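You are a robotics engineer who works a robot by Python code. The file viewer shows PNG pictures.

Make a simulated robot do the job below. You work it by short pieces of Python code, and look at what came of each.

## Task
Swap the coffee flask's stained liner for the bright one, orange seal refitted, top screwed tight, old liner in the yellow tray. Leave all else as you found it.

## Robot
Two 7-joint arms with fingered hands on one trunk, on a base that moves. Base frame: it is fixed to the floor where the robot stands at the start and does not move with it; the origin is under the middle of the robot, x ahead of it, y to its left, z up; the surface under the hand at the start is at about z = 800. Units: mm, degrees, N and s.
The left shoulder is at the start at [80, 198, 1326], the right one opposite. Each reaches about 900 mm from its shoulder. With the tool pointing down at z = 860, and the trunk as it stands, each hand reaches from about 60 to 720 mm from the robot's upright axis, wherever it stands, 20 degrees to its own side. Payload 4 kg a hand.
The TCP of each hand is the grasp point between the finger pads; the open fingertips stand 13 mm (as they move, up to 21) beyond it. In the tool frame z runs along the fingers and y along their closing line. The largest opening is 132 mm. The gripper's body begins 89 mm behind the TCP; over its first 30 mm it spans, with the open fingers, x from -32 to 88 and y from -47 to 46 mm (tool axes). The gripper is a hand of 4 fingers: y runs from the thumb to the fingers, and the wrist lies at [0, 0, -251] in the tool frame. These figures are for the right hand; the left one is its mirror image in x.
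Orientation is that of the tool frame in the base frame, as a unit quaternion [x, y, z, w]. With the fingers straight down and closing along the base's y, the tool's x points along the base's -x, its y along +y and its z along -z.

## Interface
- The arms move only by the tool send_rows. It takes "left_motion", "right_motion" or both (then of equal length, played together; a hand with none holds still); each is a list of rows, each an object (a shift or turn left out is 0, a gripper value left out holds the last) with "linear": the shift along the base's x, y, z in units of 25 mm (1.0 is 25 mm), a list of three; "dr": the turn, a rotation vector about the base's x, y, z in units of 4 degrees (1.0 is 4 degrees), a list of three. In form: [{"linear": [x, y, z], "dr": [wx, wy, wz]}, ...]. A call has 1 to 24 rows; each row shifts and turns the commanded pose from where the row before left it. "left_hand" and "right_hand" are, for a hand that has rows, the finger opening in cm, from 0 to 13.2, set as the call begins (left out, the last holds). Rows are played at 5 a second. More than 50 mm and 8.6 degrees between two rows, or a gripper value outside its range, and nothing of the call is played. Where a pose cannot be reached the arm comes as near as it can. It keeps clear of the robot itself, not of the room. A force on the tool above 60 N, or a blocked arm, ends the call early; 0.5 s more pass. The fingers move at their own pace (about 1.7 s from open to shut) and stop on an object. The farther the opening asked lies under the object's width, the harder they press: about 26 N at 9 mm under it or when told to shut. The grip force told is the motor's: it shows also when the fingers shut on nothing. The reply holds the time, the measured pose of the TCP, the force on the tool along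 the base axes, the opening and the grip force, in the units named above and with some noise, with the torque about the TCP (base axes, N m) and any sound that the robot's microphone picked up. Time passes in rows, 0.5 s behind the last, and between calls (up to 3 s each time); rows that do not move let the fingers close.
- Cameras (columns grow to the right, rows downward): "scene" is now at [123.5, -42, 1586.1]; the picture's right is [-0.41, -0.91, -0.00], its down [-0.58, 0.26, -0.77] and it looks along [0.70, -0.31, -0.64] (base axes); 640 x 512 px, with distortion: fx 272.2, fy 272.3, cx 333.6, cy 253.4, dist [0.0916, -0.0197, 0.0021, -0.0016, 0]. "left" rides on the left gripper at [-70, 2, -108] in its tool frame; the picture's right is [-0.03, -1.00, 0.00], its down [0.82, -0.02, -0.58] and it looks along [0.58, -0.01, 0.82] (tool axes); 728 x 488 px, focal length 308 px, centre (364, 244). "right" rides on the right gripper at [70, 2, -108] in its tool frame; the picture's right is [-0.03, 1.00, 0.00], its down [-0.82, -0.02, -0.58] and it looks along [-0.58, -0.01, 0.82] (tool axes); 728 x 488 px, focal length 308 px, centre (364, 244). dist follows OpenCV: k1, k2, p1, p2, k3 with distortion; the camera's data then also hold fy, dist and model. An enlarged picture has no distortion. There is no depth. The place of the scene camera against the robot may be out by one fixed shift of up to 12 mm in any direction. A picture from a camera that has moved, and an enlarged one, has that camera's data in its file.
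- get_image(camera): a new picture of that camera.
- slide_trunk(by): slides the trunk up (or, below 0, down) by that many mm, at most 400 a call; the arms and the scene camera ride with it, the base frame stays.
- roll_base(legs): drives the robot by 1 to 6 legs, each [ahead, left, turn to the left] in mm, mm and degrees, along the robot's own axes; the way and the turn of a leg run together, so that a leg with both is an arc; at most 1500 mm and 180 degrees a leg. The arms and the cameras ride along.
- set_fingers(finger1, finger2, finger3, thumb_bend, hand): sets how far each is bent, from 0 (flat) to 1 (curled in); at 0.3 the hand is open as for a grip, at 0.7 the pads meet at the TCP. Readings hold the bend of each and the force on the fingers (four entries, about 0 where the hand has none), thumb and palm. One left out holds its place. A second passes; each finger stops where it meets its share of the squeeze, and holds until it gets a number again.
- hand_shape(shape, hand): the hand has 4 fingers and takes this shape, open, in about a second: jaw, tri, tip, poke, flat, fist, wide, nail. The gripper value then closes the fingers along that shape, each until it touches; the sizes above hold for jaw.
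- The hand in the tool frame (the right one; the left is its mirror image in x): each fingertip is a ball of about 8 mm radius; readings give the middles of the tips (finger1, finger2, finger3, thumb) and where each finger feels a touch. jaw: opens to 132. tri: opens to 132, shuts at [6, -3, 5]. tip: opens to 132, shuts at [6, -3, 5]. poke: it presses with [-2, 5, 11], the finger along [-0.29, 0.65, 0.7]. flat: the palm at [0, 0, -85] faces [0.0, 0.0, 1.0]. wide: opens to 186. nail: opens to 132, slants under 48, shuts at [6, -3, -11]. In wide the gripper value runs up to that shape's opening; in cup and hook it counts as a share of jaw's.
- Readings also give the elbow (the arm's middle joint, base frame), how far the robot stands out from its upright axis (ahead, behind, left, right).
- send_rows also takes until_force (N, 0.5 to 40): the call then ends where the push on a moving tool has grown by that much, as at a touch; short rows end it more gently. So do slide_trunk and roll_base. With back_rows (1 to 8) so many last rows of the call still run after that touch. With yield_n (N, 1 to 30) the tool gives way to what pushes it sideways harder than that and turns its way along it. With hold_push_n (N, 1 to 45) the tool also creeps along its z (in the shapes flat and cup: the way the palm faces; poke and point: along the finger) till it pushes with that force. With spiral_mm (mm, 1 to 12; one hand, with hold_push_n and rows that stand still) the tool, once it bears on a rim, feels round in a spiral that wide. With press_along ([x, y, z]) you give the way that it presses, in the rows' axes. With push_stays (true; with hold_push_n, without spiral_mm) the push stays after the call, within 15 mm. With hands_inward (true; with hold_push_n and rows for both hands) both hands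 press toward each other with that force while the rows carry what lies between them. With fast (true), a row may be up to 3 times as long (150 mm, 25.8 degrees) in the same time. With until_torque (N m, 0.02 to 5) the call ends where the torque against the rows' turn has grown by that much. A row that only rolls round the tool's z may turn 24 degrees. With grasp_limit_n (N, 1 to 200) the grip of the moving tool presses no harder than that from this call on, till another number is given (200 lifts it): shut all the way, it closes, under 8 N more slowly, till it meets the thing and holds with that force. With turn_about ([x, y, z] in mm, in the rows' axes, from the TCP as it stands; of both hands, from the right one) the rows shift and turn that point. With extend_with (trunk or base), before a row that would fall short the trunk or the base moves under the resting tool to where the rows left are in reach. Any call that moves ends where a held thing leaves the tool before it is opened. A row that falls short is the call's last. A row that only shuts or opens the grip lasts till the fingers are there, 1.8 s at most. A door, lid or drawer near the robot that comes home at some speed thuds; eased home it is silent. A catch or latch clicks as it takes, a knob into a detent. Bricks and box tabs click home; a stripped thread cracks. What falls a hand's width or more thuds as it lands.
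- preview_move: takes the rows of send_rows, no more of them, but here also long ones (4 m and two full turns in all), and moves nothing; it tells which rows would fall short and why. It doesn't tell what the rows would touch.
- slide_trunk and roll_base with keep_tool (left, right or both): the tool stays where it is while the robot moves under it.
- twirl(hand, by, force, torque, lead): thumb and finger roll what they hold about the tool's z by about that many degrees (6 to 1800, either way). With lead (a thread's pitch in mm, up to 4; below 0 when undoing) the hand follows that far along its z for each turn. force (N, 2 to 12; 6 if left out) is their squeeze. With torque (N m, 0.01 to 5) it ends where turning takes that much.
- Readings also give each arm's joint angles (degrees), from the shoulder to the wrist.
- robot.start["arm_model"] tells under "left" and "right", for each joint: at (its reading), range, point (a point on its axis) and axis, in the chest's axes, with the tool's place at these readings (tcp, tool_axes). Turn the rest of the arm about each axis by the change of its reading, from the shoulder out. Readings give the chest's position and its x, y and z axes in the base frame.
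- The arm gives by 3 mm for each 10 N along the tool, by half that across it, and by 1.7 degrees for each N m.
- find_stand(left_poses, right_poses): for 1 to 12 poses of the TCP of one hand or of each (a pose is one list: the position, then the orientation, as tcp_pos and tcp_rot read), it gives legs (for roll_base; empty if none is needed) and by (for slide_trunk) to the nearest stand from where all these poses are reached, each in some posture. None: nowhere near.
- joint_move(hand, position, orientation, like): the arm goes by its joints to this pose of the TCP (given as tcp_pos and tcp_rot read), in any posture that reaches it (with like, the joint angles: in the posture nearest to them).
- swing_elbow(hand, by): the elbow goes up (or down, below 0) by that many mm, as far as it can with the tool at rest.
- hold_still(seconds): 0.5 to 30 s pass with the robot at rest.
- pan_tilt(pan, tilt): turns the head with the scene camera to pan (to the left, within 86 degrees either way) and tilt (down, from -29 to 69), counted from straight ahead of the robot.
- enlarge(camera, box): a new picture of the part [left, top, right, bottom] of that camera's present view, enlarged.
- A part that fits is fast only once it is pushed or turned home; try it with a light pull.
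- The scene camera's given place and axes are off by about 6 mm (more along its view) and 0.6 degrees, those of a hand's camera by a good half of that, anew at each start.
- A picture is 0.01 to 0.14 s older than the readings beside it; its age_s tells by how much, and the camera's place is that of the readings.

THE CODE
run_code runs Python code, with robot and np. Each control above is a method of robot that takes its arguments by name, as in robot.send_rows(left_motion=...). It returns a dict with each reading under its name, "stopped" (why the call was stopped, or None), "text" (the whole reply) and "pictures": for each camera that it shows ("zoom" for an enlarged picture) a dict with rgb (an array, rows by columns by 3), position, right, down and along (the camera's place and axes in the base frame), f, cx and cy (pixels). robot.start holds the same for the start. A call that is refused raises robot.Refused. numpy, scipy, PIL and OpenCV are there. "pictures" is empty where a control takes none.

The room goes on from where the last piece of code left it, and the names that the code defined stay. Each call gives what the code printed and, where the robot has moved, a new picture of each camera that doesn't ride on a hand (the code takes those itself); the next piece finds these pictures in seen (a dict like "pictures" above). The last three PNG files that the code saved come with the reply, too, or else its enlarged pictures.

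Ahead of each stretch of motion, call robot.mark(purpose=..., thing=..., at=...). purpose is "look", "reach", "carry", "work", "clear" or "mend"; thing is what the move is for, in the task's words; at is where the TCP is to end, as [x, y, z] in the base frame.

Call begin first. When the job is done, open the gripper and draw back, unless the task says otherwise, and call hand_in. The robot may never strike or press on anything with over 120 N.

Request:
begin()

```text
The code runs in /workdir/runs/start0.
time: 0.0
left_tcp_pos: [457.1, 37.7, 982.7]
left_tcp_rot: [-0.001, 1.0, 0.0, 0.0]
left_contact_force: [0.3, -0.2, -0.7]
left_moment: [0.01, 0.02, 0.05]
left_gripper_width: 132.0
left_gripper_force: 0.1
left_shape: jaw
left_bend: [0.3, 0.3, 0.3, 0.3]
left_finger forces: [0.1, 0.0, 0.0, 0.1, 0.0, 0.0]
left_fingertips: [[-17.9, 73.8, 5.3], [17.9, 74.7, 4.9], [18.1, -73.1, 5.3], [-17.8, -73.9, 4.4]]
left_joint angles: [-22.8, -15.9, 80.1, 53.7, 106.3, 163.3, -140.8]
left_elbow: [191.2, 153.9, 1121.7]
right_tcp_pos: [424.8, -435.5, 1027.2]
right_tcp_rot: [0.0, 1.0, 0.0, 0.001]
right_contact_force: [0.5, 0.1, -0.4]
right_moment: [0.01, -0.01, 0.04]
right_gripper_width: 132.0
right_gripper_force: 0.1
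right_shape: jaw
right_bend: [0.3, 0.3, 0.3, 0.3]
right_finger forces: [0.1, 0.0, 0.0, 0.0, 0.1, 0.0]
right_fingertips: [[17.9, 74.0, 4.7], [-18.3, 73.3, 5.5], [-18.1, -74.4, 4.6], [17.7, -74.1, 5.1]]
right_joint angles: [34.7, -14.4, 93.7, 38.9, 105.9, 163.9, -18.9]
right_elbow: [186.7, -269.2, 1169.8]
trunk travel left (down, up): [-735.0, 105.0]
robot x, y, heading: [-0.1, -1.3, -0.0]
stands out: [552.0, 275.0, 286.0, 518.0]
chest position: [3.0, -1.3, 1324.7]
chest axes: [[1.0, 0.0, -0.0019], [0.0, 1.0, 0.001], [0.0019, -0.001, 1.0]]
head pan, tilt: [-24.1, 39.4]
at 0 s; pictures: scene
```

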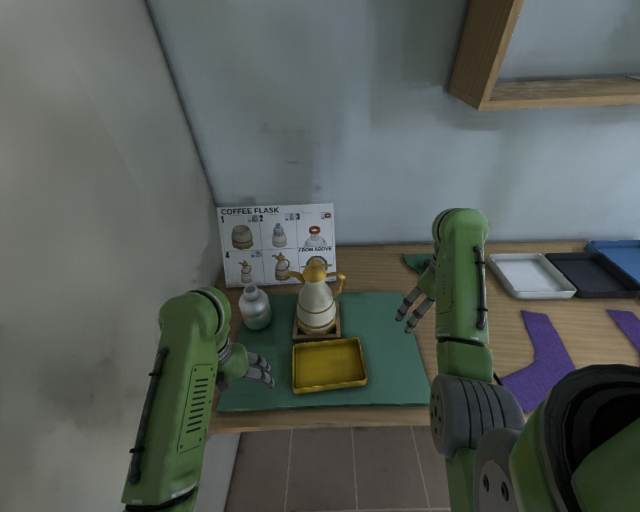

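```python
print(robot.start.keys())
print(robot.start['arm_model'])
from PIL import Image
import cv2
def save(p,name): Image.fromarray(np.array(p['rgb']).astype(np.uint8)).save(name)
z1=robot.enlarge(camera='scene',box=[210,195,345,295])
save(z1['pictures']['zoom'],'a.png')
z2=robot.enlarge(camera='scene',box=[225,245,375,365])
save(z2['pictures']['zoom'],'b.png')
print({k:v for k,v in z2['pictures']['zoom'].items() if k!='rgb'}, z2['pictures']['zoom']['rgb'].shape)
print({k:v for k,v in robot.start['pictures']['scene'].items() if k!='rgb'})
```

```text
dict_keys(['stopped', 'text', 'time', 'left_tcp_pos', 'left_tcp_rot', 'left_contact_force', 'left_moment', 'left_gripper_width', 'left_gripper_force', 'left_shape', 'left_bend', 'left_finger forces', 'left_fingertips', 'left_joint angles', 'left_elbow', 'right_tcp_pos', 'right_tcp_rot', 'right_contact_force', 'right_moment', 'right_gripper_width', 'right_gripper_force', 'right_shape', 'right_bend', 'right_finger forces', 'right_fingertips', 'right_joint angles', 'right_elbow', 'trunk travel left (down, up)', 'robot x, y, heading', 'stands out', 'chest position', 'chest axes', 'head pan, tilt', 'pictures', 'arm_model'])
{'left': {'at': [-22.82, -15.89, 80.13, 53.74, 106.33, 163.31, -140.84], 'range': [[-107.0, 107.0], [-66.0, 124.0], [-26.0, 95.0], [2.0, 147.0], [-164.0, 164.0], [-164.0, 164.0], [-172.0, 172.0]], 'point': [[77.4, 198.9, 100.1], [77.5, 198.8, 0.1], [35.5, 216.5, -161.5], [189.4, 151.7, -201.7], [284.4, 111.8, -187.5], [453.1, 40.8, -89.8], [453.3, 40.7, -159.8]], 'axis': [[-0.0019, 0.001, 1.0], [-0.3878, -0.9218, 0.0002], [-0.3878, -0.9218, 0.0002], [-0.3878, -0.9218, 0.0002], [-0.8132, 0.342, -0.4709], [-0.673, 0.5473, 0.4975], [-0.003, 0.0012, 1.0]], 'slides': [False, False, False, False, False, False, False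], 'tcp': [453.9, 40.5, -341.2], 'tool_axes': [[-1.0, -0.0001, -0.003], [-0.0001, 1.0, -0.0012], [0.003, -0.0012, -1.0]]}, 'right': {'at': [34.71, -14.38, 93.66, 38.88, 105.85, 163.89, -18.87], 'range': [[-107.0, 107.0], [-66.0, 124.0], [-26.0, 95.0], [2.0, 147.0], [-164.0, 164.0], [-164.0, 164.0], [-172.0, 172.0]], 'point': [[77.4, -196.1, 100.5], [77.5, -196.2, 0.5], [43.5, -172.6, -162.3], [184.7, -270.4, -157.8], [269.4, -329.1, -143.3], [419.6, -433.2, -45.0], [419.9, -433.2, -115.0]], 'axis': [[0.0019, -0.001, -1.0], [-0.5694, -0.8221, -0.0003], [-0.5694, -0.8221, -0.0003], [-0.5694, -0.8221, -0.0003], [0.724, -0.5016, 0.4736], [0.8212, -0.2809, -0.4967], [0.0038, -0.0012, -1.0]], 'slides': [False, False, False, False, False, False, False], 'tcp': [420.6, -433.5, -296.3], 'tool_axes': [[-1.0, 0.0003, -0.0038], [0.0003, 1.0, -0.0012], [0.0038, -0.0012, -1.0]]}}
{'position': array([ 123.5,  -42. , 1586.1]), 'right': array([-4.078e-01, -9.131e-01, -1.000e-04]), 'down': array([-0.581 ,  0.2596, -0.7714]), 'along': array([ 0.7043, -0.3145, -0.6364]), 'f': 1174.6, 'cx': 461.4, 'cy': 37.6, 'age_s': 0.032} (512, 640, 3)
{'position': array([ 123.5,  -42. , 1586.1]), 'right': array([-4.078e-01, -9.131e-01, -1.000e-04]), 'down': array([-0.581 ,  0.2596, -0.7714]), 'along': array([ 0.7043, -0.3145, -0.6364]), 'f': 272.2, 'cx': 333.6, 'cy': 253.4, 'fy': 272.3, 'dist': array([ 0.0916, -0.0197,  0.0021, -0.0016,  0.    ]), 'model': 'radial', 'age_s': 0.032}
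at 0 s; pictures: a.png, b.png
```

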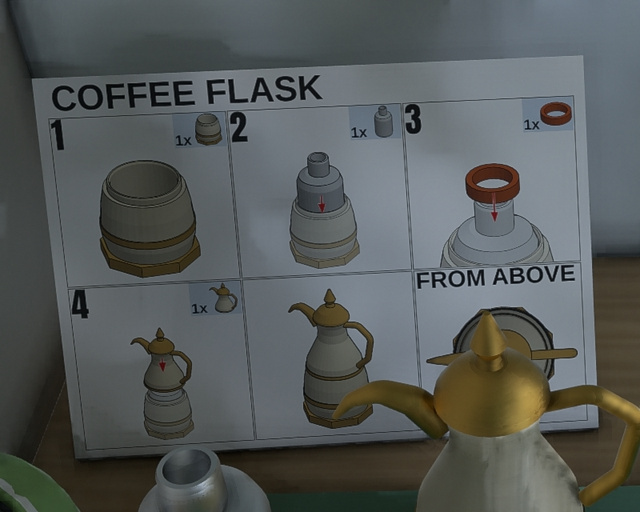

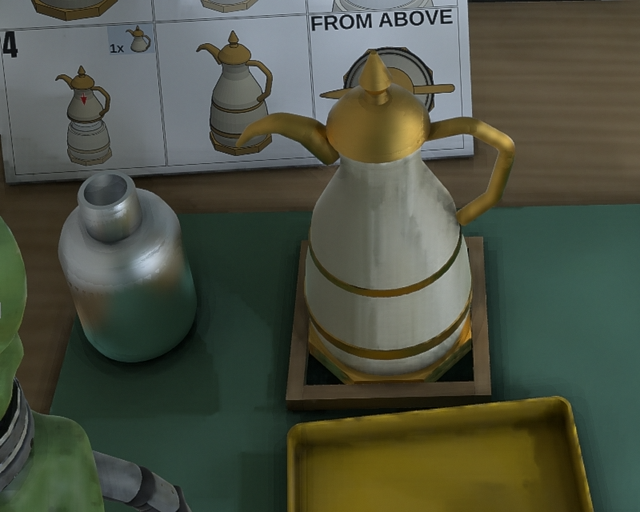

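```python
z1=robot.enlarge(camera='scene',box=[215,200,280,252])
save(z1['pictures']['zoom'],'a.png')
z1=robot.enlarge(camera='scene',box=[270,200,340,256])
save(z1['pictures']['zoom'],'b.png')
z1=robot.enlarge(camera='scene',box=[222,243,302,295])
save(z1['pictures']['zoom'],'c.png')
```

```text
at 0 s; pictures: a.png, b.png, c.png
```

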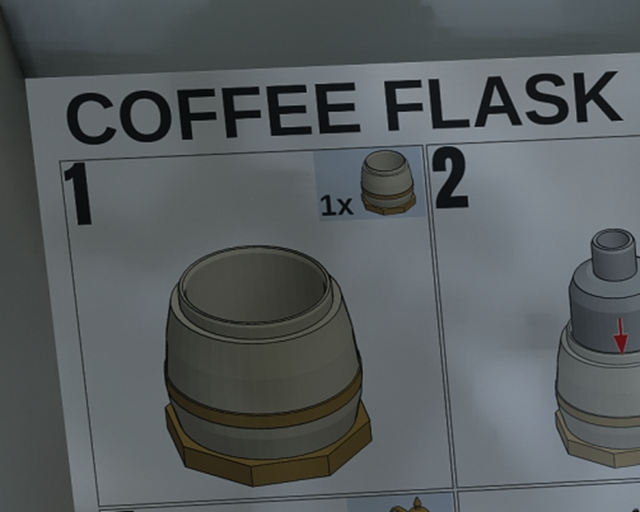

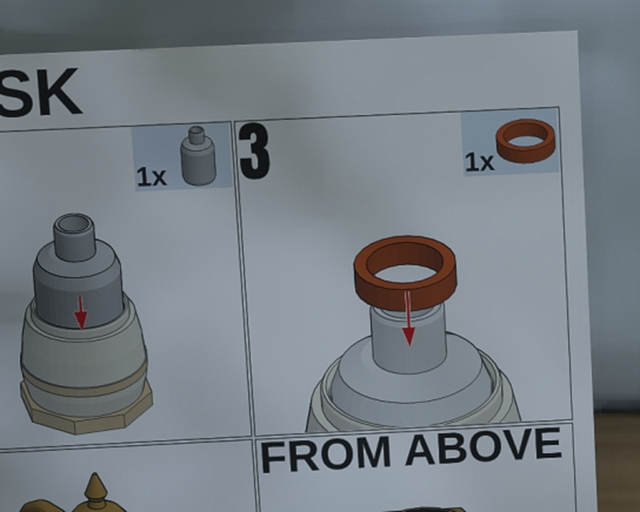

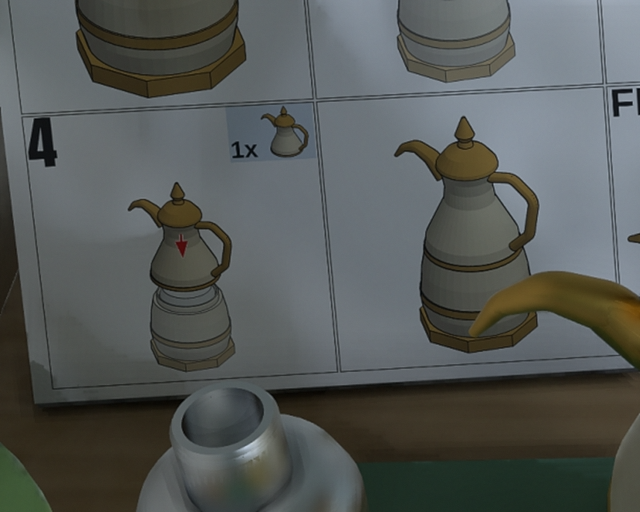

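```python
L0=robot.get_image(camera='left')['pictures']['left']
R0=robot.get_image(camera='right')['pictures']['right']
save(L0,'a.png');save(R0,'b.png')
for p in (L0,R0): print({k:v for k,v in p.items() if k!='rgb'})
z=robot.enlarge(camera='scene',box=[200,240,440,432])
save(z['pictures']['zoom'],'c.png'); Z0=z['pictures']['zoom']
```

```text
{'position': array([ 528.2,   39. , 1090.2]), 'right': array([ 0.0255, -0.9997, -0.0011]), 'down': array([-0.815 , -0.0214,  0.579 ]), 'along': array([-0.5789, -0.0138, -0.8152]), 'f': 308.3, 'cx': 364.0, 'cy': 244.0, 'age_s': 0.014}
{'position': array([ 353.4, -434.2, 1133. ]), 'right': array([2.450e-02, 9.997e-01, 6.000e-04]), 'down': array([ 0.8156, -0.0203,  0.5783]), 'along': array([ 0.5781, -0.0136, -0.8159]), 'f': 308.3, 'cx': 364.0, 'cy': 244.0, 'age_s': 0.016}
at 0 s; pictures: a.png, b.png, c.png
```

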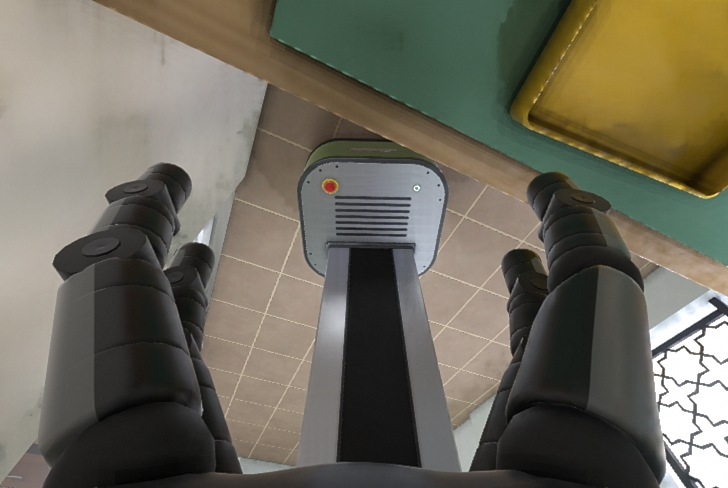

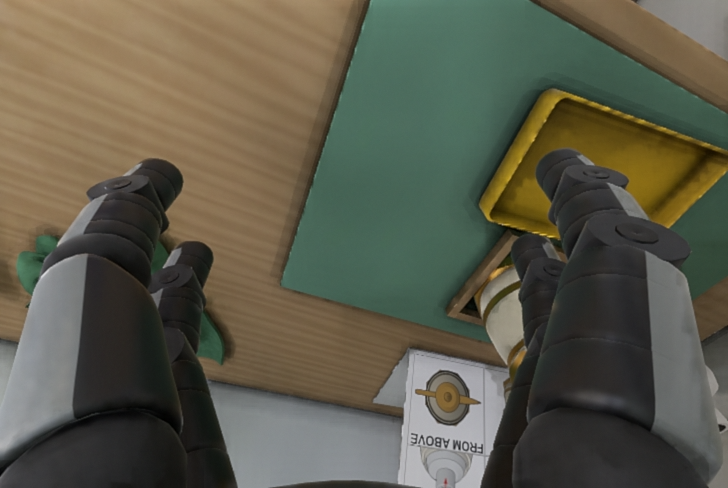

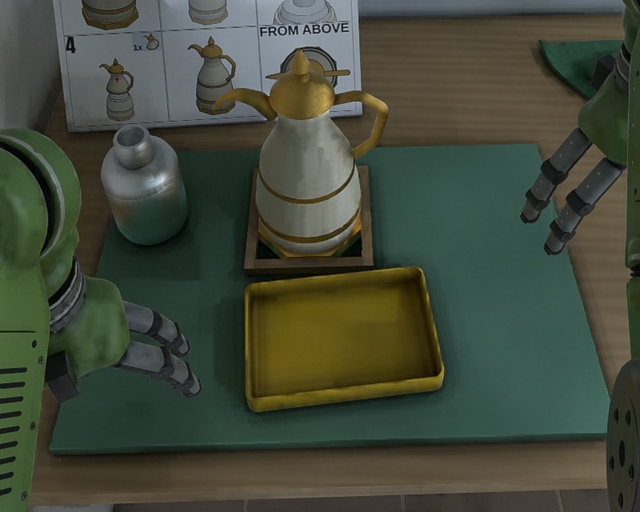

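```python
def ray(p,u,v):
    if 'dist' in p and p.get('dist') is not None:
        K=np.array([[p['f'],0,p['cx']],[0,p.get('fy',p['f']),p['cy']],[0,0,1]])
        x,y=cv2.undistortPoints(np.array([[[u,v]]],float),K,np.array(p['dist']))[0,0]
    else:
        x=(u-p['cx'])/p['f']; y=(v-p['cy'])/p['f']
    d=np.array(p['along'])+x*np.array(p['right'])+y*np.array(p['down'])
    return np.array(p['position'],float), d/np.linalg.norm(d)
def atz(p,u,v,z):
    o,d=ray(p,u,v); return o+d*(z-o[2])/d[2]
def proj(p,X):
    X=np.asarray(X,float); r=X-np.array(p['position'])
    zc=r@np.array(p['along']); x=r@np.array(p['right'])/zc; y=r@np.array(p['down'])/zc
    return np.stack([p['cx']+p['f']*x,p['cy']+p['f']*y],-1)
def tri(*obs):
    A=np.zeros((3,3));b=np.zeros(3)
    for p,u,v in obs:
        o,d=ray(p,u,v); M=np.eye(3)-np.outer(d,d); A+=M;b+=M@o
    X=np.linalg.solve(A,b)
    res=[np.linalg.norm(np.cross(X-ray(p,u,v)[0],ray(p,u,v)[1])) for p,u,v in obs]
    return X.round(1),np.round(res,1)
def zoom(cam,box,name=None):
    p=robot.enlarge(camera=cam,box=box)['pictures']['zoom']
    if name: save(p,name)
    return p
np.set_printoptions(suppress=True,precision=1,linewidth=150)
ZF=zoom('scene',[260,250,375,342],'a.png')
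ZL=zoom('scene',[222,278,290,334],'b.png')
ZB=zoom('scene',[285,295,350,347],'c.png')
print('mat corner',tri((Z0,537,144),(R0,281,286)))
print('frame far right',tri((Z0,368,167),(R0,448,311)))
print('tray',tri((Z0,421,269),(R0,481,206)),tri((Z0,442,374),(R0,553,90)))
print('mat near left',tri((Z0,50,450),(L0,272,35)))
print('tray near left',tri((Z0,250,399),(L0,521,120)))
```

```text
mat corner (array([ 666.4, -566.4,  803.1]), array([6.2, 6.2]))
frame far right (array([ 705. , -321.3,  825.4]), array([8.4, 8.4]))
tray (array([ 527. , -310.1,  839.8]), array([11.1, 11.1])) (array([ 410. , -272.8,  846.9]), array([8.8, 8.8]))
mat near left (array([520.6, 106.4, 818.7]), array([0.1, 0.1]))
tray near left (array([473.7, -83.4, 845.5]), array([2.5, 2.5]))
at 0 s; pictures: a.png, b.png, c.png
```

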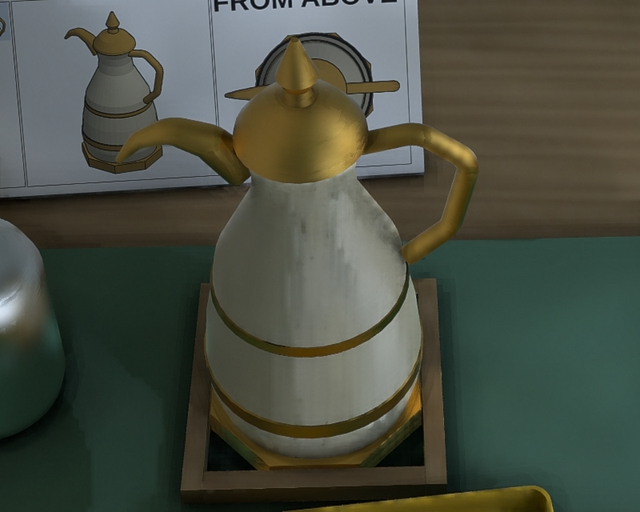

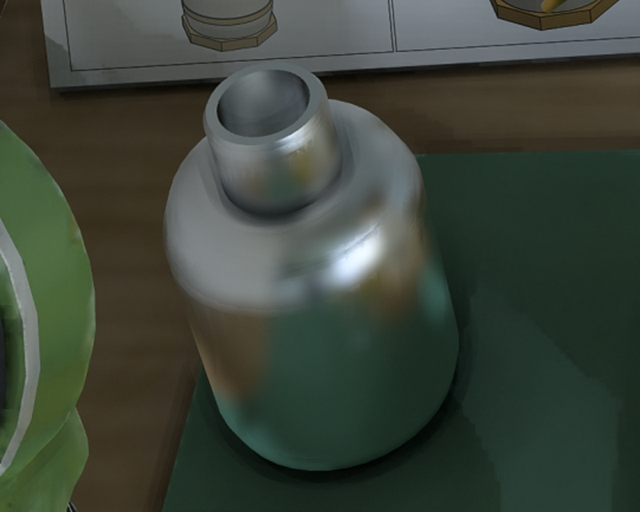

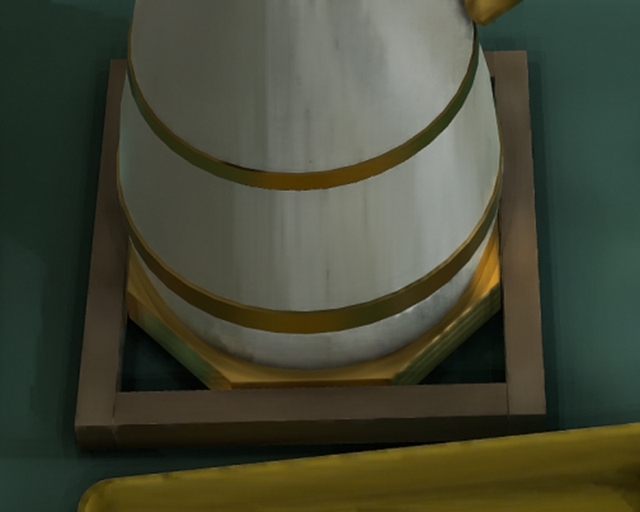

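```python
from scipy.spatial.transform import Rotation as Rot
S=robot.start
def tips(r,h):
    R=Rot.from_quat(r[h+'_tcp_rot']).as_matrix()
    return np.array(r[h+'_fingertips'])@R.T+np.array(r[h+'_tcp_pos'])
from PIL import ImageDraw
def overlay(p,pts,name,r=3,col=(255,0,0),lines=None,scale=1):
    im=Image.fromarray(np.array(p['rgb']).astype(np.uint8))
    if scale!=1: im=im.resize((im.width*scale,im.height*scale),Image.BICUBIC)
    d=ImageDraw.Draw(im)
    if pts is not None:
        for u,v in (np.atleast_2d(proj(p,pts))+.5)*scale-.5: d.ellipse([u-r,v-r,u+r,v+r],outline=col)
    for L in (lines or []):
        q=(proj(p,L)+.5)*scale-.5; d.line([tuple(x) for x in q],fill=col,width=1)
    im.save(name)
ZHL=zoom('scene',[225,335,295,391]); ZHR=zoom('scene',[380,285,450,341])
overlay(ZHL,tips(S,'left'),'a.png');overlay(ZHR,tips(S,'right'),'b.png');overlay(R0,tips(S,'right'),'c.png')
print(tips(S,'left'),tips(S,'right'))
print(proj(ZHL,tips(S,'left')),proj(ZHR,tips(S,'right')),proj(R0,tips(S,'right')),proj(L0,tips(S,'left')))
```

```text
[[474.9 111.5 977.4]
 [439.1 112.4 977.8]
 [439.1 -35.4 977.4]
 [475.  -36.2 978.3]] [[ 406.9 -361.5 1022.5]
 [ 443.1 -362.2 1021.7]
 [ 442.9 -509.9 1022.6]
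 [ 407.1 -509.6 1022.1]]
[[-238.3  581.4]
 [-231.9  736.1]
 [ 427.3  462.5]
 [ 393.3  327.5]] [[250.8 428.3]
 [173.3 325.2]
 [600.3 153.1]
 [687.4 244.5]] [[553.7 188.2]
 [525.3 260. ]
 [205.2 267.1]
 [177.6 196.7]] [[177.4 184.8]
 [200.4 257. ]
 [518.1 262.9]
 [549.2 194.2]]
at 0 s; pictures: a.png, b.png, c.png
```

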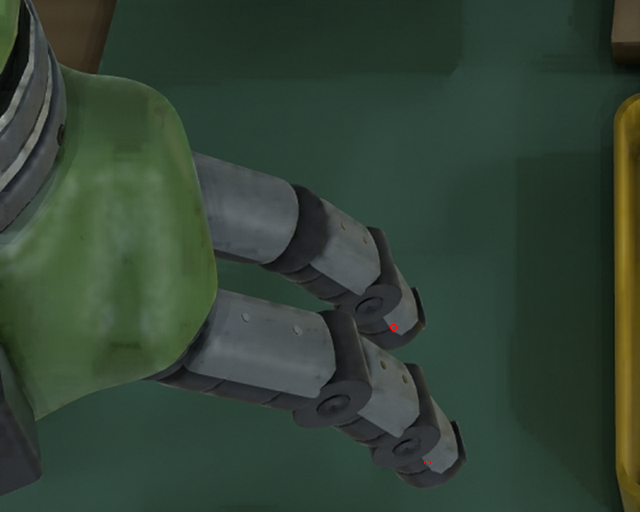

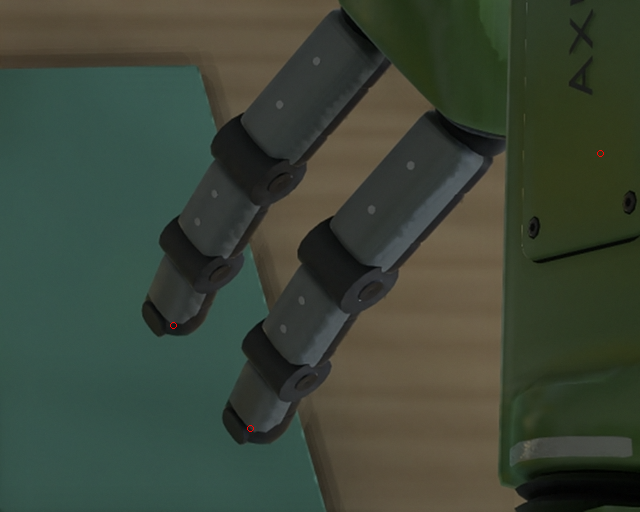

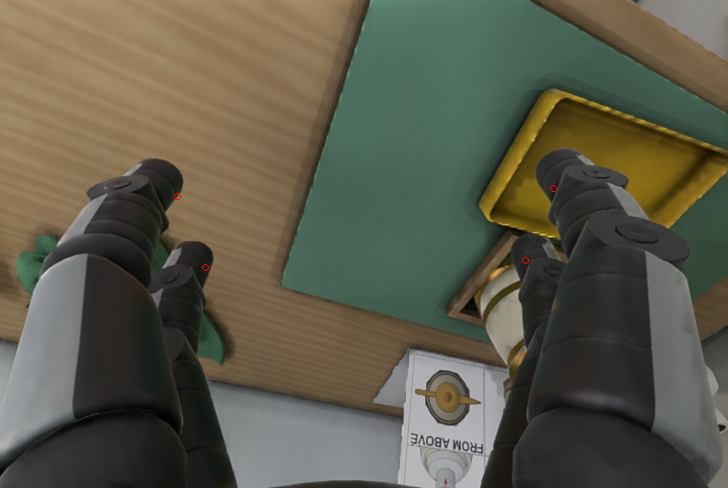

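```python
for z in (800,810):
    print('z',z)
    print(' mat',[atz(Z0,u,v,z) for u,v in [(537,144),(50,450),(607,434)]])
    print(' mat R',[atz(R0,u,v,z) for u,v in [(281,286)]],' mat L',atz(L0,272,35,z))
    print(' frame bottom',[atz(ZB,u,v,z) for u,v in [(77,447),(546,431)]])
for z in (820,825,830):
    c=np.array([atz(ZB,u,v,z) for u,v in [(76,426),(546,414),(527,50),(110,60)]])
    print(z,c,c.mean(0),np.linalg.norm(c-np.roll(c,1,0),axis=1))
for z in (830,835,840):
    c=np.array([atz(Z0,u,v,z) for u,v in [(245,284),(423,267),(445,376),(247,400)]])
    print('tray',z,c,c.mean(0),np.linalg.norm(c-np.roll(c,1,0),axis=1))
ZR1=zoom('right',[430,80,728,330],'a.png')
ZR2=zoom('right',[380,300,560,488],'b.png')
ZL1=zoom('left',[480,0,728,210],'c.png')
```

```text
z 800
 mat [array([ 675.1, -574.1,  800. ]), array([530.2, 110.1, 800. ]), array([ 315.3, -408.6,  800. ])]
 mat R [array([ 661.7, -563.2,  800. ])]  mat L [520.  110.9 800. ]
 frame bottom [array([ 642.2, -128.1,  800. ]), array([ 584.3, -272.7,  800. ])]
z 810
 mat [array([ 668.1, -567.3,  810. ]), array([525.1, 108.1, 810. ]), array([ 312.9, -404. ,  810. ])]
 mat R [array([ 652.5, -559.3,  810. ])]  mat L [520.3 108.4 810. ]
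 frame bottom [array([ 635.6, -127. ,  810. ]), array([ 578.4, -269.7,  810. ])]
820 [[ 636.6 -128.   820. ]
 [ 578.3 -269.5  820. ]
 [ 721.4 -329.   820. ]
 [ 779.9 -186.3  820. ]] [ 679.1 -228.2  820. ] [154.8 153.  155.1 154.3]
825 [[ 633.2 -127.4  825. ]
 [ 575.3 -268.   825. ]
 [ 717.5 -327.2  825. ]
 [ 775.6 -185.4  825. ]] [ 675.4 -227.   825. ] [153.7 152.  154.  153.3]
830 [[ 629.9 -126.9  830. ]
 [ 572.3 -266.5  830. ]
 [ 713.6 -325.3  830. ]
 [ 771.4 -184.4  830. ]] [ 671.8 -225.8  830. ] [152.7 151.  153.  152.2]
tray 830 [[ 610.3 -121.5  830. ]
 [ 546.7 -318.9  830. ]
 [ 422.8 -278.4  830. ]
 [ 483.   -83.3  830. ]] [ 515.7 -200.5  830. ] [132.9 207.4 130.3 204.2]
tray 835 [[ 607.1 -121.   835. ]
 [ 543.9 -317.1  835. ]
 [ 420.8 -276.9  835. ]
 [ 480.6  -83.1  835. ]] [ 513.1 -199.5  835. ] [132.  206.1 129.4 202.8]
tray 840 [[ 603.9 -120.4  840. ]
 [ 541.1 -315.3  840. ]
 [ 418.9 -275.3  840. ]
 [ 478.3  -82.8  840. ]] [ 510.5 -198.5  840. ] [131.2 204.7 128.6 201.5]
at 0 s; pictures: a.png, b.png, c.png
```

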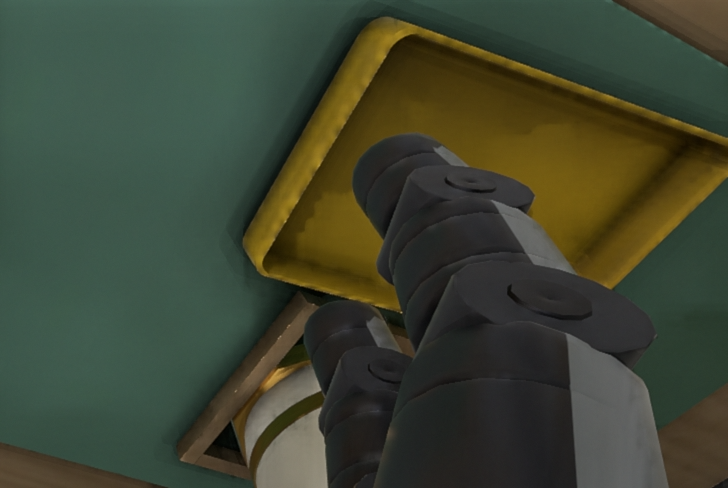

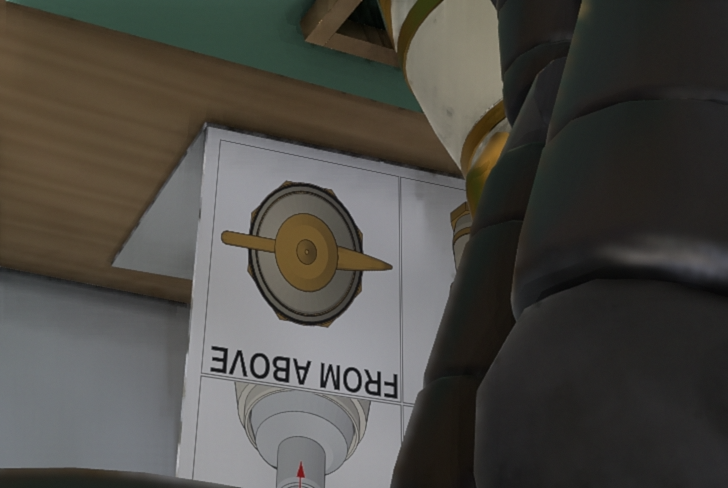

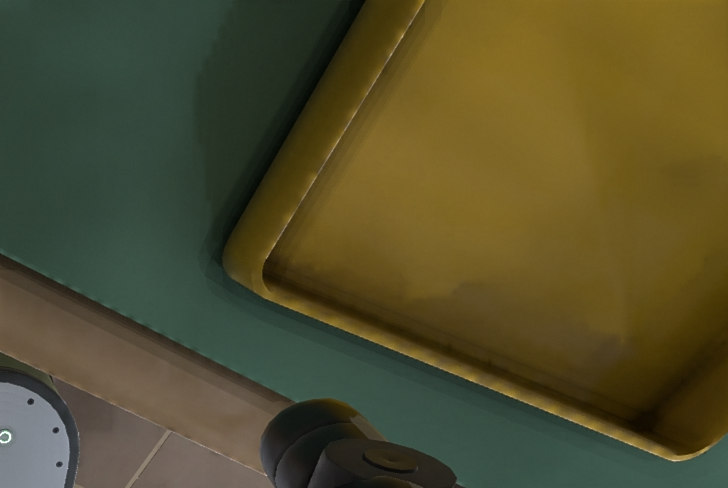

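```python
def on_axis(p,u,v,c):
    o,d=ray(p,u,v)
    t=((np.array(c[:2])-o[:2])@d[:2])/(d[:2]@d[:2])
    X=o+t*d
    return X, np.cross(d[:2]/np.linalg.norm(d[:2]),X[:2]-np.array(c[:2]))
c=[675.4,-227]
for n,(u,v) in dict(tip=(295,38),finL=(276,76),finR=(317,76),domeL=(233,135),domeR=(368,135),neckL=(251,180),neckR=(355,172),spout=(119,160),spouttop=(175,120),handle=(479,165),handletop=(420,125),handlebot=(408,256),bandL=(211,280),bandR=(409,275),bellyL=(205,350),bellyR=(423,345)).items():
    print(n,*on_axis(ZF,u,v,c))
from scipy.optimize import least_squares
def circ(c,r,z,n=90):
    a=np.linspace(0,2*np.pi,n); return np.stack([c[0]+r*np.cos(a),c[1]+r*np.sin(a),np.full(n,z)],1)
def fit_circle_z(p,uv,z):
    P=np.array([atz(p,u,v,z)[:2] for u,v in uv])
    A=np.c_[2*P,np.ones(len(P))]; s=np.linalg.lstsq(A,(P**2).sum(1),rcond=None)[0]
    r=np.sqrt(s[2]+s[0]**2+s[1]**2)
    return s[:2],round(r,1),round(np.std(np.linalg.norm(P-s[:2],axis=1)),2)
for z in (900,910,920,930): print('band',z,fit_circle_z(ZB,[(129,70),(150,128),(210,172),(300,191),(380,172),(450,120),(478,50)],z))
for z in (1020,1030,1040,1050,1060): print('dome',z,fit_circle_z(ZF,[(233,140),(243,163),(265,178),(300,183),(335,175),(358,158),(368,135)],z))
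for z in (805,810,815): print('liner bottom',z,fit_circle_z(ZL,[(222,415),(260,455),(320,471),(390,455),(440,410),(458,360)],z))
for z in (940,950,960,970,980): print('liner top',z,fit_circle_z(ZL,[(204,112),(220,80),(270,62),(312,73),(328,98),(310,130),(260,149),(220,138)],z),fit_circle_z(ZL,[(217,108),(235,80),(268,70),(298,77),(309,97),(292,125),(255,137),(228,129)],z))
```

```text
tip [ 675.5 -226.6 1096.8] 0.39471904353175985
finL [ 678.7 -216.3 1072.6] 11.182148956589884
finR [ 672.2 -236.  1070.8] -9.555293639858203
domeL [ 684.7 -192.5 1035.4] 35.711680150916024
domeR [ 662.4 -259.3 1028.8] -34.78393974759908
neckL [ 683.1 -199.5 1000.6] 28.60531768843462
neckR [ 665.5 -252.5 1001.1] -27.322665795999445
spout [ 690.5 -133.2 1035.8] 95.00453921698639
spouttop [ 689.  -164.3 1053.2] 64.19560682597726
handle [ 631.8 -309.8 1013.9] -93.61339556007695
handletop [ 649.5 -283.4 1037.8] -62.10673477566694
handlebot [ 652.7 -278.   935.4] -55.80520736213978
bandL [ 688.  -172.3  927.5] 56.162071421275584
bandR [ 652.4 -278.5  919.3] -56.37196721518569
bellyL [ 689.  -163.8  868.5] 64.64215093023776
bellyR [ 648.1 -285.7  857.5] -64.74627609035777
band 900 (array([ 689.6, -231.2]), np.float64(57.8), np.float64(0.33))
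band 910 (array([ 681.4, -228.5]), np.float64(57.0), np.float64(0.33))
band 920 (array([ 673.1, -225.7]), np.float64(56.2), np.float64(0.32))
band 930 (array([ 664.9, -223. ]), np.float64(55.3), np.float64(0.32))
dome 1020 (array([ 685.8, -229.7]), np.float64(36.0), np.float64(0.15))
dome 1030 (array([ 675.8, -226.4]), np.float64(35.4), np.float64(0.14))
dome 1040 (array([ 665.9, -223.1]), np.float64(34.8), np.float64(0.14))
dome 1050 (array([ 656. , -219.8]), np.float64(34.1), np.float64(0.14))
dome 1060 (array([ 646. , -216.4]), np.float64(33.5), np.float64(0.14))
liner bottom 805 (array([769.4, -46.2]), np.float64(44.1), np.float64(0.67))
liner bottom 810 (array([765.3, -46.1]), np.float64(43.8), np.float64(0.66))
liner bottom 815 (array([761.1, -46.1]), np.float64(43.5), np.float64(0.66))
liner top 940 (array([782.9, -46.1]), np.float64(21.0), np.float64(0.78)) (array([784.1, -45.4]), np.float64(15.9), np.float64(0.36))
liner top 950 (array([772.7, -46.1]), np.float64(20.6), np.float64(0.77)) (array([773.9, -45.4]), np.float64(15.7), np.float64(0.36))
liner top 960 (array([762.5, -46. ]), np.float64(20.3), np.float64(0.76)) (array([763.7, -45.3]), np.float64(15.4), np.float64(0.35))
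liner top 970 (array([752.3, -45.9]), np.float64(20.0), np.float64(0.74)) (array([753.4, -45.3]), np.float64(15.2), np.float64(0.34))
liner top 980 (array([742.1, -45.9]), np.float64(19.7), np.float64(0.73)) (array([743.2, -45.2]), np.float64(14.9), np.float64(0.34))
at 0 s; pictures: none, as the robot has not moved
```

```python
def down(az):  # tool pointing down, tool x at azimuth az (deg)
    a=np.radians(az); x=np.array([np.cos(a),np.sin(a),0]); z=np.array([0,0,-1.]); y=np.cross(z,x)
    return Rot.from_matrix(np.stack([x,y,z],1))
def pose(p,az): return [float(v) for v in p]+[float(v) for v in down(az).as_quat()]
print(down(180).as_quat())
RP=[pose([668,-222,1140],68),pose([668,-222,1028],68),pose([668,-222,1028],200),pose([668,-222,1028],340),pose([520,-450,1140],68)]
LP=[pose([668,-222,930],180),pose([668,-222,1090],180),pose([757,-44,940],180),pose([757,-44,1090],180),pose([505,-197,945],180),pose([580,-10,815],180)]
r=robot.find_stand(right_poses=RP); print(r['text'])
r=robot.find_stand(left_poses=LP); print(r['text'])
r=robot.find_stand(left_poses=LP,right_poses=RP); print(r['text'])
# room
for uv in [(65,95),(35,490),(640,495),(67,130),(360,115),(400,20),(620,15)]: print(uv,atz(Z0,*uv,805))
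```

```text
[0. 1. 0. 0.]
legs: [[150.0, 75.0, 0.0]]
by: 100.0
legs: [[225.0, -75.0, 0.0]]
by: 0.0
legs: [[225.0, 75.0, 0.0], [0.0, 0.0, -30.0]]
by: 100.0
(65, 95) [1049.3   28.4  805. ]
(35, 490) [496.  126.4 805. ]
(640, 495) [ 256.6 -399.   805. ]
(67, 130) [972.2  35.4 805. ]
(360, 115) [ 826.7 -364.9  805. ]
(400, 20) [1007.1 -522.3  805. ]
(620, 15) [ 864.  -877.1  805. ]
at 0 s; pictures: scene
```

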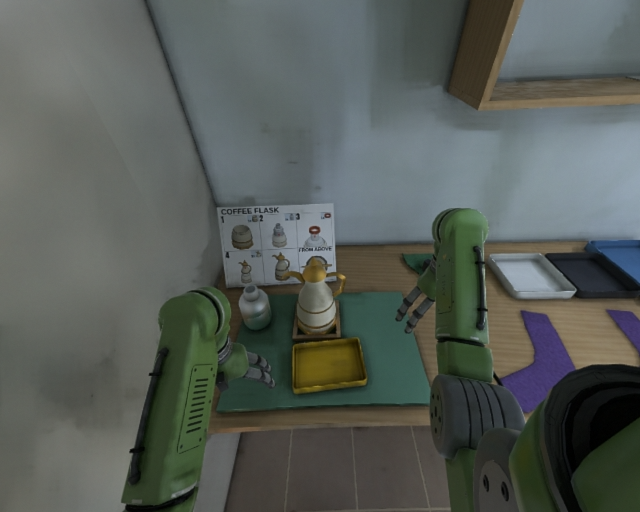

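```python
SC=S['pictures']['scene']
n_=np.array([np.cos(np.radians(-22.4)),np.sin(np.radians(-22.4))]); t_=np.array([-n_[1],n_[0]])
def nt(X): return np.array([X[:2]@n_,X[:2]@t_]).round(0)
for nm,p,uv,z in [('floor/wall',SC,(240,435),0),('floor/wall',SC,(226,510),0),('floor/wall L',L0,(268,85),0),('floor/wall L',L0,(222,250),0),('tableedge',SC,(210,432),800),('tableedge',SC,(430,424),800),('tableedge L',L0,(268,82),775),('table/wall',Z0,(65,92),800),('back',Z0,(400,18),800),('base front',L0,(370,140),100),('base fl',L0,(298,190),300),('base fr',L0,(448,190),300)]:
    X=atz(p,*uv,z); print(nm,X,nt(X))
zoom('left',[180,40,500,300],'a.png')
zoom('scene',[160,380,460,512],'b.png')
print(nt(np.array([668,-222.])),nt(np.array([757,-44.])),nt(np.array([505,-197.])))
```

```text
floor/wall [781.9 169.6   0. ] [658. 455.]
floor/wall [539.3 258.6   0. ] [400. 445.]
floor/wall L [365.2 341.1   0. ] [208. 454.]
floor/wall L [-294.8  644.5    0. ] [-518.  484.]
tableedge [488.  127.8 800. ] [402. 304.]
tableedge [ 277.9 -377.8  800. ] [ 401. -243.]
tableedge L [483.5 126.  775. ] [399. 301.]
table/wall [1062.1   28.   800. ] [971. 431.]
back [1017.8 -527.9  800. ] [1142. -100.]
base front [230.8  13.5 100. ] [208. 100.]
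base fl [147.4 214.9 300. ] [ 54. 255.]
base fr [ 158.3 -204.4  300. ] [ 224. -129.]
[702.  49.] [717. 248.] [542.  10.]
at 0 s; pictures: a.png, b.png
```

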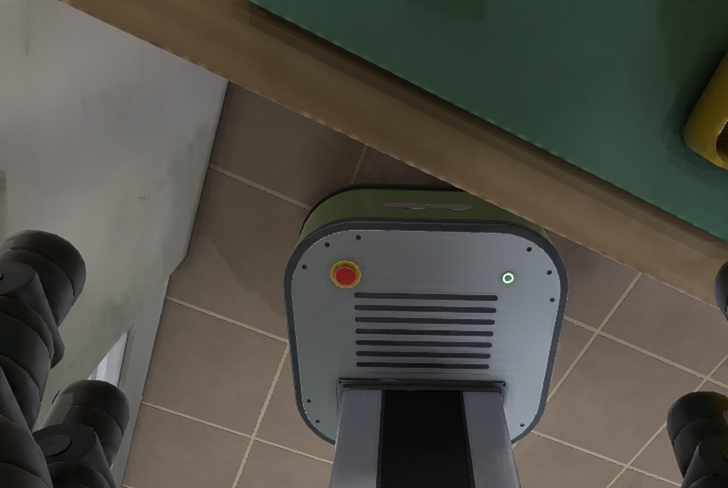

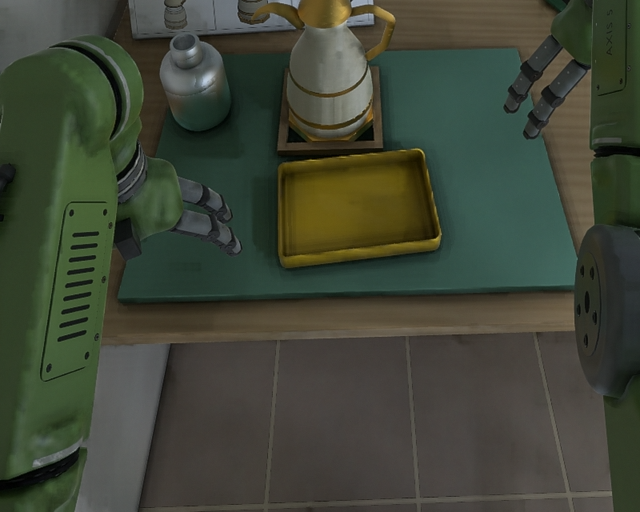

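```python
AM=S['arm_model']
def fk(h,q):
    m=AM[h]; R=np.eye(3); t=np.zeros(3); pts=[]
    for i in range(7):
        p=np.array(m['point'][i]); a=np.array(m['axis'][i]); a=a/np.linalg.norm(a)
        pts.append(R@p+t)
        Ri=Rot.from_rotvec(a*np.radians(q[i]-m['at'][i])).as_matrix()
        t=t+R@(p-Ri@p); R=R@Ri
    return R@np.array(m['tcp'])+t, R@np.array(m['tool_axes']).T, np.array(pts)
def ik(h,P,Rm,q0,base=(0,0,0),cz=1324.7):
    Rb=Rot.from_euler('z',base[2],degrees=True).as_matrix()
    Pc=Rb.T@(np.array(P,float)-[base[0],base[1],cz])-[3,0,0]; Rc=Rb.T@Rm
    lim=np.array(AM[h]['range']); q0=np.clip(q0,lim[:,0]+.1,lim[:,1]-.1)
    def f(q):
        p,R,_=fk(h,q)
        return np.r_[p-Pc,200*Rot.from_matrix(R@Rc.T).as_rotvec(),0.003*(q-q0)]
    s=least_squares(f,q0,bounds=(lim[:,0],lim[:,1]))
    return s.x,np.linalg.norm(s.fun[:6])
def path_ik(h,wps,base,cz=1324.7,q=None):
    q=np.array(AM[h]['at']) if q is None else q
    for (P,az) in wps:
        q,e=ik(h,P,down(az).as_matrix(),q,base,cz); print(h,P,az,q.round(0),round(e,1))
for nn,tt in [(200,60),(240,60)]:
    b=(*(nn*n_+tt*t_),-22.4); print('base',np.round(b))
    path_ik('right',[([600,-400,1130],130),([668,-222,1140],68),([668,-222,1028],68),([668,-222,1028],150),([668,-222,1028],250),([668,-222,1028],340),([668,-222,1130],340),([560,-470,1130],340)],b)
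    path_ik('left',[([668,-222,1090],180),([668,-222,930],180),([757,-44,1090],180),([757,-44,940],180),([505,-197,1090],180),([505,-197,945],180),([590,-20,815],180)],b)
```

```text
base [208. -21. -22.]
right [600, -400, 1130] 130 [  1.  18.  95.   2. 106. 164.  43.] 49.5
right [668, -222, 1140] 68 [-24.  21.  95.   2. 106. 164. 129.] 21.2
right [668, -222, 1028] 68 [-24.  -1.  88.  27. 116. 152. 139.] 0.0
right [668, -222, 1028] 150 [-24.  -1.  95.  16. 123. 143.  65.] 0.0
right [668, -222, 1028] 250 [-24.  -1.  95.  17. 123. 144. -35.] 0.0
right [668, -222, 1028] 340 [ -24.   -1.   95.   17.  123.  144. -125.] 0.0
right [668, -222, 1130] 340 [ -24.   20.   95.    2.  106.  164. -143.] 18.0
right [560, -470, 1130] 340 [  11.   18.   95.    2.  107.  163. -172.] 54.6
left [668, -222, 1090] 180 [ -26.    9.   92.   16.  106.  164. -115.] 0.0
left [668, -222, 930] 180 [-26.  -1.  69.  38. 129. 136. -92.] 0.0
left [757, -44, 1090] 180 [  -1.   -1.   95.   26.  106.  164. -140.] 23.4
left [757, -44, 940] 180 [  -1.  -10.   74.   47.  123.  143. -123.] 0.0
left [505, -197, 1090] 180 [-44. -37.  95.  73. 106. 164. -98.] 55.0
left [505, -197, 945] 180 [-44. -28.  77.  68. 111. 158. -93.] 0.0
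left [590, -20, 815] 180 [ -11.  -42.   58.   84.  136.  125. -100.] 0.0
base [245. -36. -22.]
right [600, -400, 1130] 130 [  1. -27.  95.  66. 106. 164.  43.] 71.0
right [668, -222, 1140] 68 [-26.  19.  95.   2. 106. 164. 131.] 55.0
right [668, -222, 1028] 68 [-26. -12.  95.  34. 111. 158. 137.] 0.0
right [668, -222, 1028] 150 [-26. -12.  95.  34. 111. 158.  55.] 0.0
right [668, -222, 1028] 250 [-26. -12.  95.  34. 111. 158. -45.] 0.0
right [668, -222, 1028] 340 [ -26.  -12.   95.   34.  111.  158. -135.] 0.0
right [668, -222, 1130] 340 [ -26.   18.   95.    2.  106.  164. -141.] 51.7
right [560, -470, 1130] 340 [  11.   16.   95.    2.  105.  164. -172.] 90.1
left [668, -222, 1090] 180 [ -29.   -1.   95.   26.  106.  164. -113.] 24.0
left [668, -222, 930] 180 [-29. -10.  72.  47. 125. 141. -94.] 0.0
left [757, -44, 1090] 180 [  -2.  -22.   95.   55.  106.  164. -140.] 45.5
left [757, -44, 940] 180 [  -2.  -19.   73.   60.  116.  153. -130.] 0.0
left [505, -197, 1090] 180 [-48. -47.  95.  84. 106. 164. -94.] 58.4
left [505, -197, 945] 180 [-48. -35.  78.  74. 110. 160. -90.] 0.0
left [590, -20, 815] 180 [-13. -49.  57.  91. 137. 123. -98.] 0.0
at 0 s; pictures: none, as the robot has not moved
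```

```python
for nn,tt,hd in [(140,40,-22.4),(170,40,-22.4),(170,20,-15)]:
    b=(*(nn*n_+tt*t_),hd); print('base',np.round(b))
    path_ik('right',[([600,-400,1130],130),([668,-222,1140],68),([668,-222,1028],68),([668,-222,1028],150),([668,-222,1028],250),([668,-222,1028],340),([668,-222,1130],340),([600,-450,1130],340)],b,1424.7)
    path_ik('left',[([668,-222,1090],180),([668,-222,930],180),([757,-44,1090],180),([757,-44,940],180),([505,-197,1090],180),([505,-197,945],180),([590,-20,815],180)],b,1424.7)
```

```text
base [145. -16. -22.]
right [600, -400, 1130] 130 [ -2.  10.  71.  37. 106. 164.  45.] 0.0
right [668, -222, 1140] 68 [-23.  23.  58.  37. 106. 164. 128.] 0.0
right [668, -222, 1028] 68 [-23.  21.  38.  50. 126. 140. 149.] 0.0
right [668, -222, 1028] 150 [-23.  17.  50.  37. 131. 133.  72.] 0.0
right [668, -222, 1028] 250 [-23.  15.  63.  21. 137. 123. -22.] 0.0
right [668, -222, 1028] 340 [ -23.   16.   71.    6.  142.  115. -108.] 0.0
right [668, -222, 1130] 340 [ -23.   22.   80.    2.  132.  132. -117.] 0.0
right [600, -450, 1130] 340 [   4.   16.   87.    2.  131.  133. -145.] 0.0
left [668, -222, 1090] 180 [ -21.   20.   49.   47.  113.  156. -114.] 0.0
left [668, -222, 930] 180 [-21.  22.  26.  49. 140. 119. -86.] 0.0
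left [757, -44, 1090] 180 [   1.    9.   70.   31.  122.  145. -126.] 0.0
left [757, -44, 940] 180 [   1.    9.   49.   37.  141.  116. -108.] 0.0
left [505, -197, 1090] 180 [-35. -25.  95.  43. 117. 151. -95.] 0.0
left [505, -197, 945] 180 [-35. -22.  71.  50. 138. 122. -75.] 0.0
left [590, -20, 815] 180 [ -6. -28.  58.  50. 150.  97. -92.] 0.0
base [172. -28. -22.]
right [600, -400, 1130] 130 [ -2.  -0.  82.  36. 106. 164.  45.] 0.0
right [668, -222, 1140] 68 [-24.  13.  70.  34. 106. 164. 130.] 0.0
right [668, -222, 1028] 68 [-24.  11.  50.  49. 125. 142. 149.] 0.0
right [668, -222, 1028] 150 [-25.   8.  62.  36. 131. 133.  73.] 0.0
right [668, -222, 1028] 250 [-25.   6.  74.  19. 137. 123. -21.] 0.0
right [668, -222, 1028] 340 [ -24.    7.   82.    5.  142.  115. -106.] 0.0
right [668, -222, 1130] 340 [ -24.   13.   91.    2.  131.  133. -117.] 0.0
right [600, -450, 1130] 340 [   4.    5.   95.    7.  128.  137. -148.] 0.0
left [668, -222, 1090] 180 [ -23.   12.   56.   50.  106.  163. -118.] 0.0
left [668, -222, 930] 180 [-23.  13.  31.  54. 137. 123. -88.] 0.0
left [757, -44, 1090] 180 [   1.   -0.   79.   34.  120.  148. -129.] 0.0
left [757, -44, 940] 180 [   1.   -0.   56.   40.  140.  119. -109.] 0.0
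left [505, -197, 1090] 180 [-38. -31.  95.  52. 112. 157. -97.] 0.0
left [505, -197, 945] 180 [-38. -27.  68.  59. 136. 126. -74.] 0.0
left [590, -20, 815] 180 [ -6. -33.  56.  60. 150.  99. -92.] 0.0
base [165. -46. -15.]
right [600, -400, 1130] 130 [  4.  -9.  90.  37. 106. 164.  46.] 0.0
right [668, -222, 1140] 68 [-19.   7.  78.  33. 106. 164. 132.] 0.0
right [668, -222, 1028] 68 [-19.   5.  57.  49. 125. 142. 151.] 0.0
right [668, -222, 1028] 150 [-19.   1.  69.  35. 131. 133.  75.] 0.0
right [668, -222, 1028] 250 [-19.  -0.  81.  19. 137. 123. -19.] 0.0
right [668, -222, 1028] 340 [ -19.    1.   89.    4.  142.  116. -104.] 0.0
right [668, -222, 1130] 340 [ -19.    6.   95.    6.  128.  137. -117.] 0.0
right [600, -450, 1130] 340 [  10.   -4.   95.   21.  120.  148. -155.] 0.0
left [668, -222, 1090] 180 [ -28.   18.   51.   48.  111.  158. -116.] 0.0
left [668, -222, 930] 180 [-28.  19.  28.  50. 139. 120. -88.] 0.0
left [757, -44, 1090] 180 [  -5.    8.   71.   32.  122.  145. -128.] 0.0
left [757, -44, 940] 180 [  -5.    8.   50.   37.  141.  117. -109.] 0.0
left [505, -197, 1090] 180 [-42. -27.  95.  47. 115. 154. -98.] 0.0
left [505, -197, 945] 180 [-42. -24.  70.  54. 137. 124. -76.] 0.0
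left [590, -20, 815] 180 [-11. -28.  57.  53. 150.  98. -94.] 0.0
at 0 s; pictures: none, as the robot has not moved
```

```python
b=(172,-28,-22.4)
for f in (0,.33,.66,1):
    bb=tuple(np.array(b)*f)
    for h,P in (('left',[457,38,983]),('right',[425,-435,1127])):
        q,e=ik(h,P,down(180).as_matrix(),np.array(AM[h]['at']),bb,1424.7)
        pts=fk(h,q)[2]
        print(f,h,q.round(0),round(e,1),pts[2:5].round(0).tolist())
import inspect
print([m for m in dir(robot) if not m.startswith('_')])
```

```text
0 left [ -23.  -12.   58.   64.  126.  140. -121.] 0.0 [[45.0, 213.0, -164.0], [178.0, 156.0, -256.0], [274.0, 115.0, -258.0]]
0 right [ 35. -14.  93.  38. 106. 164. -19.] 0.0 [[46.0, -174.0, -163.0], [187.0, -272.0, -158.0], [271.0, -331.0, -144.0]]
0.33 left [ -18.  -31.   61.   82.  121.  146. -123.] 0.0 [[-4.0, 225.0, -144.0], [106.0, 190.0, -271.0], [205.0, 158.0, -268.0]]
0.33 right [ 28. -26.  95.  51. 106. 164. -19.] 11.5 [[12.0, -162.0, -150.0], [162.0, -241.0, -177.0], [253.0, -289.0, -159.0]]
0.66 left [ -13.  -46.   57.  101.  120.  148. -122.] 0.0 [[-40.0, 227.0, -117.0], [27.0, 211.0, -274.0], [128.0, 187.0, -270.0]]
0.66 right [ 21. -38.  95.  65. 106. 164. -20.] 19.9 [[-18.0, -159.0, -132.0], [132.0, -217.0, -193.0], [226.0, -254.0, -171.0]]
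1 left [ -10.  -58.   47.  121.  124.  142. -113.] 0.0 [[-62.0, 225.0, -89.0], [-59.0, 224.0, -261.0], [44.0, 205.0, -261.0]]
1 right [ 15. -48.  95.  77. 106. 164. -22.] 23.7 [[-43.0, -164.0, -112.0], [100.0, -202.0, -200.0], [197.0, -229.0, -176.0]]
['Refused', 'start']
at 0 s; pictures: none, as the robot has not moved
```

```python
def show(r,hands=('left','right')):
    print('t',r.get('time'),'stopped:',r['stopped'])
    for h in hands:
        if h+'_tcp_pos' not in r: continue
        R=Rot.from_quat(r[h+'_tcp_rot']).as_matrix()
        print(h,r[h+'_tcp_pos'],'az %.1f'%(np.degrees(np.arctan2(R[1,0],R[0,0]))%360),'zaxis',np.round(R[:,2],3).tolist(),'F',r[h+'_contact_force'],'M',r[h+'_moment'],'w',r[h+'_gripper_width'],'g',r[h+'_gripper_force'],'ff',r[h+'_finger forces'],'q',r[h+'_joint angles'])
    known=set(S.keys())
    for k in r:
        if k not in known: print('  ',k,r[k])
robot.mark(purpose='reach',thing='coffee flask top',at=[400,-590,1127])
r=robot.slide_trunk(by=100,keep_tool='left'); show(r)
r=robot.roll_base(legs=[[175,0,-22.4]],keep_tool='left'); show(r); print(r['text'])
```

```text
t 2.5 stopped: None
left [457.4, 37.6, 982.2] az 180.1 zaxis [-0.002, 0.002, -1.0] F [0.3, 0.1, 0.8] M [0.03, -0.01, -0.02] w 132.0 g 0.0 ff [0.1, 0.0, 0.1, 0.1, 0.0, 0.0] q [-22.8, -11.2, 55.2, 67.0, 122.5, 144.5, -124.6]
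right [424.0, -434.7, 1125.6] az 180.0 zaxis [0.0, 0.002, -1.0] F [-0.7, -0.3, 0.2] M [0.04, -0.01, 0.0] w 132.0 g 0.0 ff [0.0, 0.0, 0.0, 0.1, 0.1, 0.1] q [34.7, -14.3, 96.1, 36.2, 106.0, 163.7, -18.8]
t 7.0 stopped: None
left [461.8, 32.8, 982.9] az 179.0 zaxis [0.0, 0.0, -1.0] F [-0.2, -0.8, -0.5] M [-0.01, -0.07, 0.0] w 132.0 g 0.1 ff [0.0, 0.1, 0.0, 0.0, 0.1, 0.0] q [-7.5, -61.8, 51.4, 119.7, 125.7, 140.5, -114.7]
right [393.3, -602.8, 1126.2] az 156.8 zaxis [0.0, 0.002, -1.0] F [0.2, -0.3, -1.4] M [0.01, 0.01, -0.02] w 132.0 g 0.1 ff [0.1, 0.0, 0.1, 0.0, 0.1, 0.0] q [34.6, -13.8, 95.4, 36.3, 106.1, 163.6, -18.5]
time: 7.0
left_tcp_pos: [461.8, 32.8, 982.9]
left_tcp_rot: [0.009, 1.0, 0.0, 0.0]
left_contact_force: [-0.2, -0.8, -0.5]
left_moment: [-0.01, -0.07, 0.0]
left_gripper_width: 132.0
left_gripper_force: 0.1
left_shape: jaw
left_bend: [0.3, 0.3, 0.3, 0.3]
left_finger forces: [0.0, 0.1, 0.0, 0.0, 0.1, 0.0]
left_fingertips: [[-17.9, 73.8, 5.3], [17.9, 74.7, 4.9], [18.1, -73.1, 5.3], [-17.8, -73.9, 4.4]]
left_joint angles: [-7.5, -61.8, 51.4, 119.7, 125.7, 140.5, -114.7]
left_elbow: [200.4, 187.7, 1167.2]
right_tcp_pos: [393.3, -602.8, 1126.2]
right_tcp_rot: [0.201, 0.98, 0.001, 0.0]
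right_contact_force: [0.2, -0.3, -1.4]
right_moment: [0.01, 0.01, -0.02]
right_gripper_width: 132.0
right_gripper_force: 0.1
right_shape: jaw
right_bend: [0.3, 0.3, 0.3, 0.3]
right_finger forces: [0.1, 0.0, 0.1, 0.0, 0.1, 0.0]
right_fingertips: [[17.9, 74.0, 4.7], [-18.3, 73.3, 5.5], [-18.1, -74.4, 4.6], [17.7, -74.1, 5.1]]
right_joint angles: [34.6, -13.8, 95.4, 36.3, 106.1, 163.6, -18.5]
right_elbow: [239.4, -360.0, 1267.8]
trunk travel left (down, up): [-828.0, 12.0]
robot x, y, heading: [175.6, -36.4, -23.2]
stands out: [481.0, 275.0, 275.0, 518.0]
chest position: [173.8, -37.5, 1418.1]
chest axes: [[0.9187, -0.3949, -0.0008], [0.3949, 0.9187, 0.0006], [0.0005, -0.0008, 1.0]]
head pan, tilt: [-24.1, 39.4]
at 7 s; pictures: scene
```

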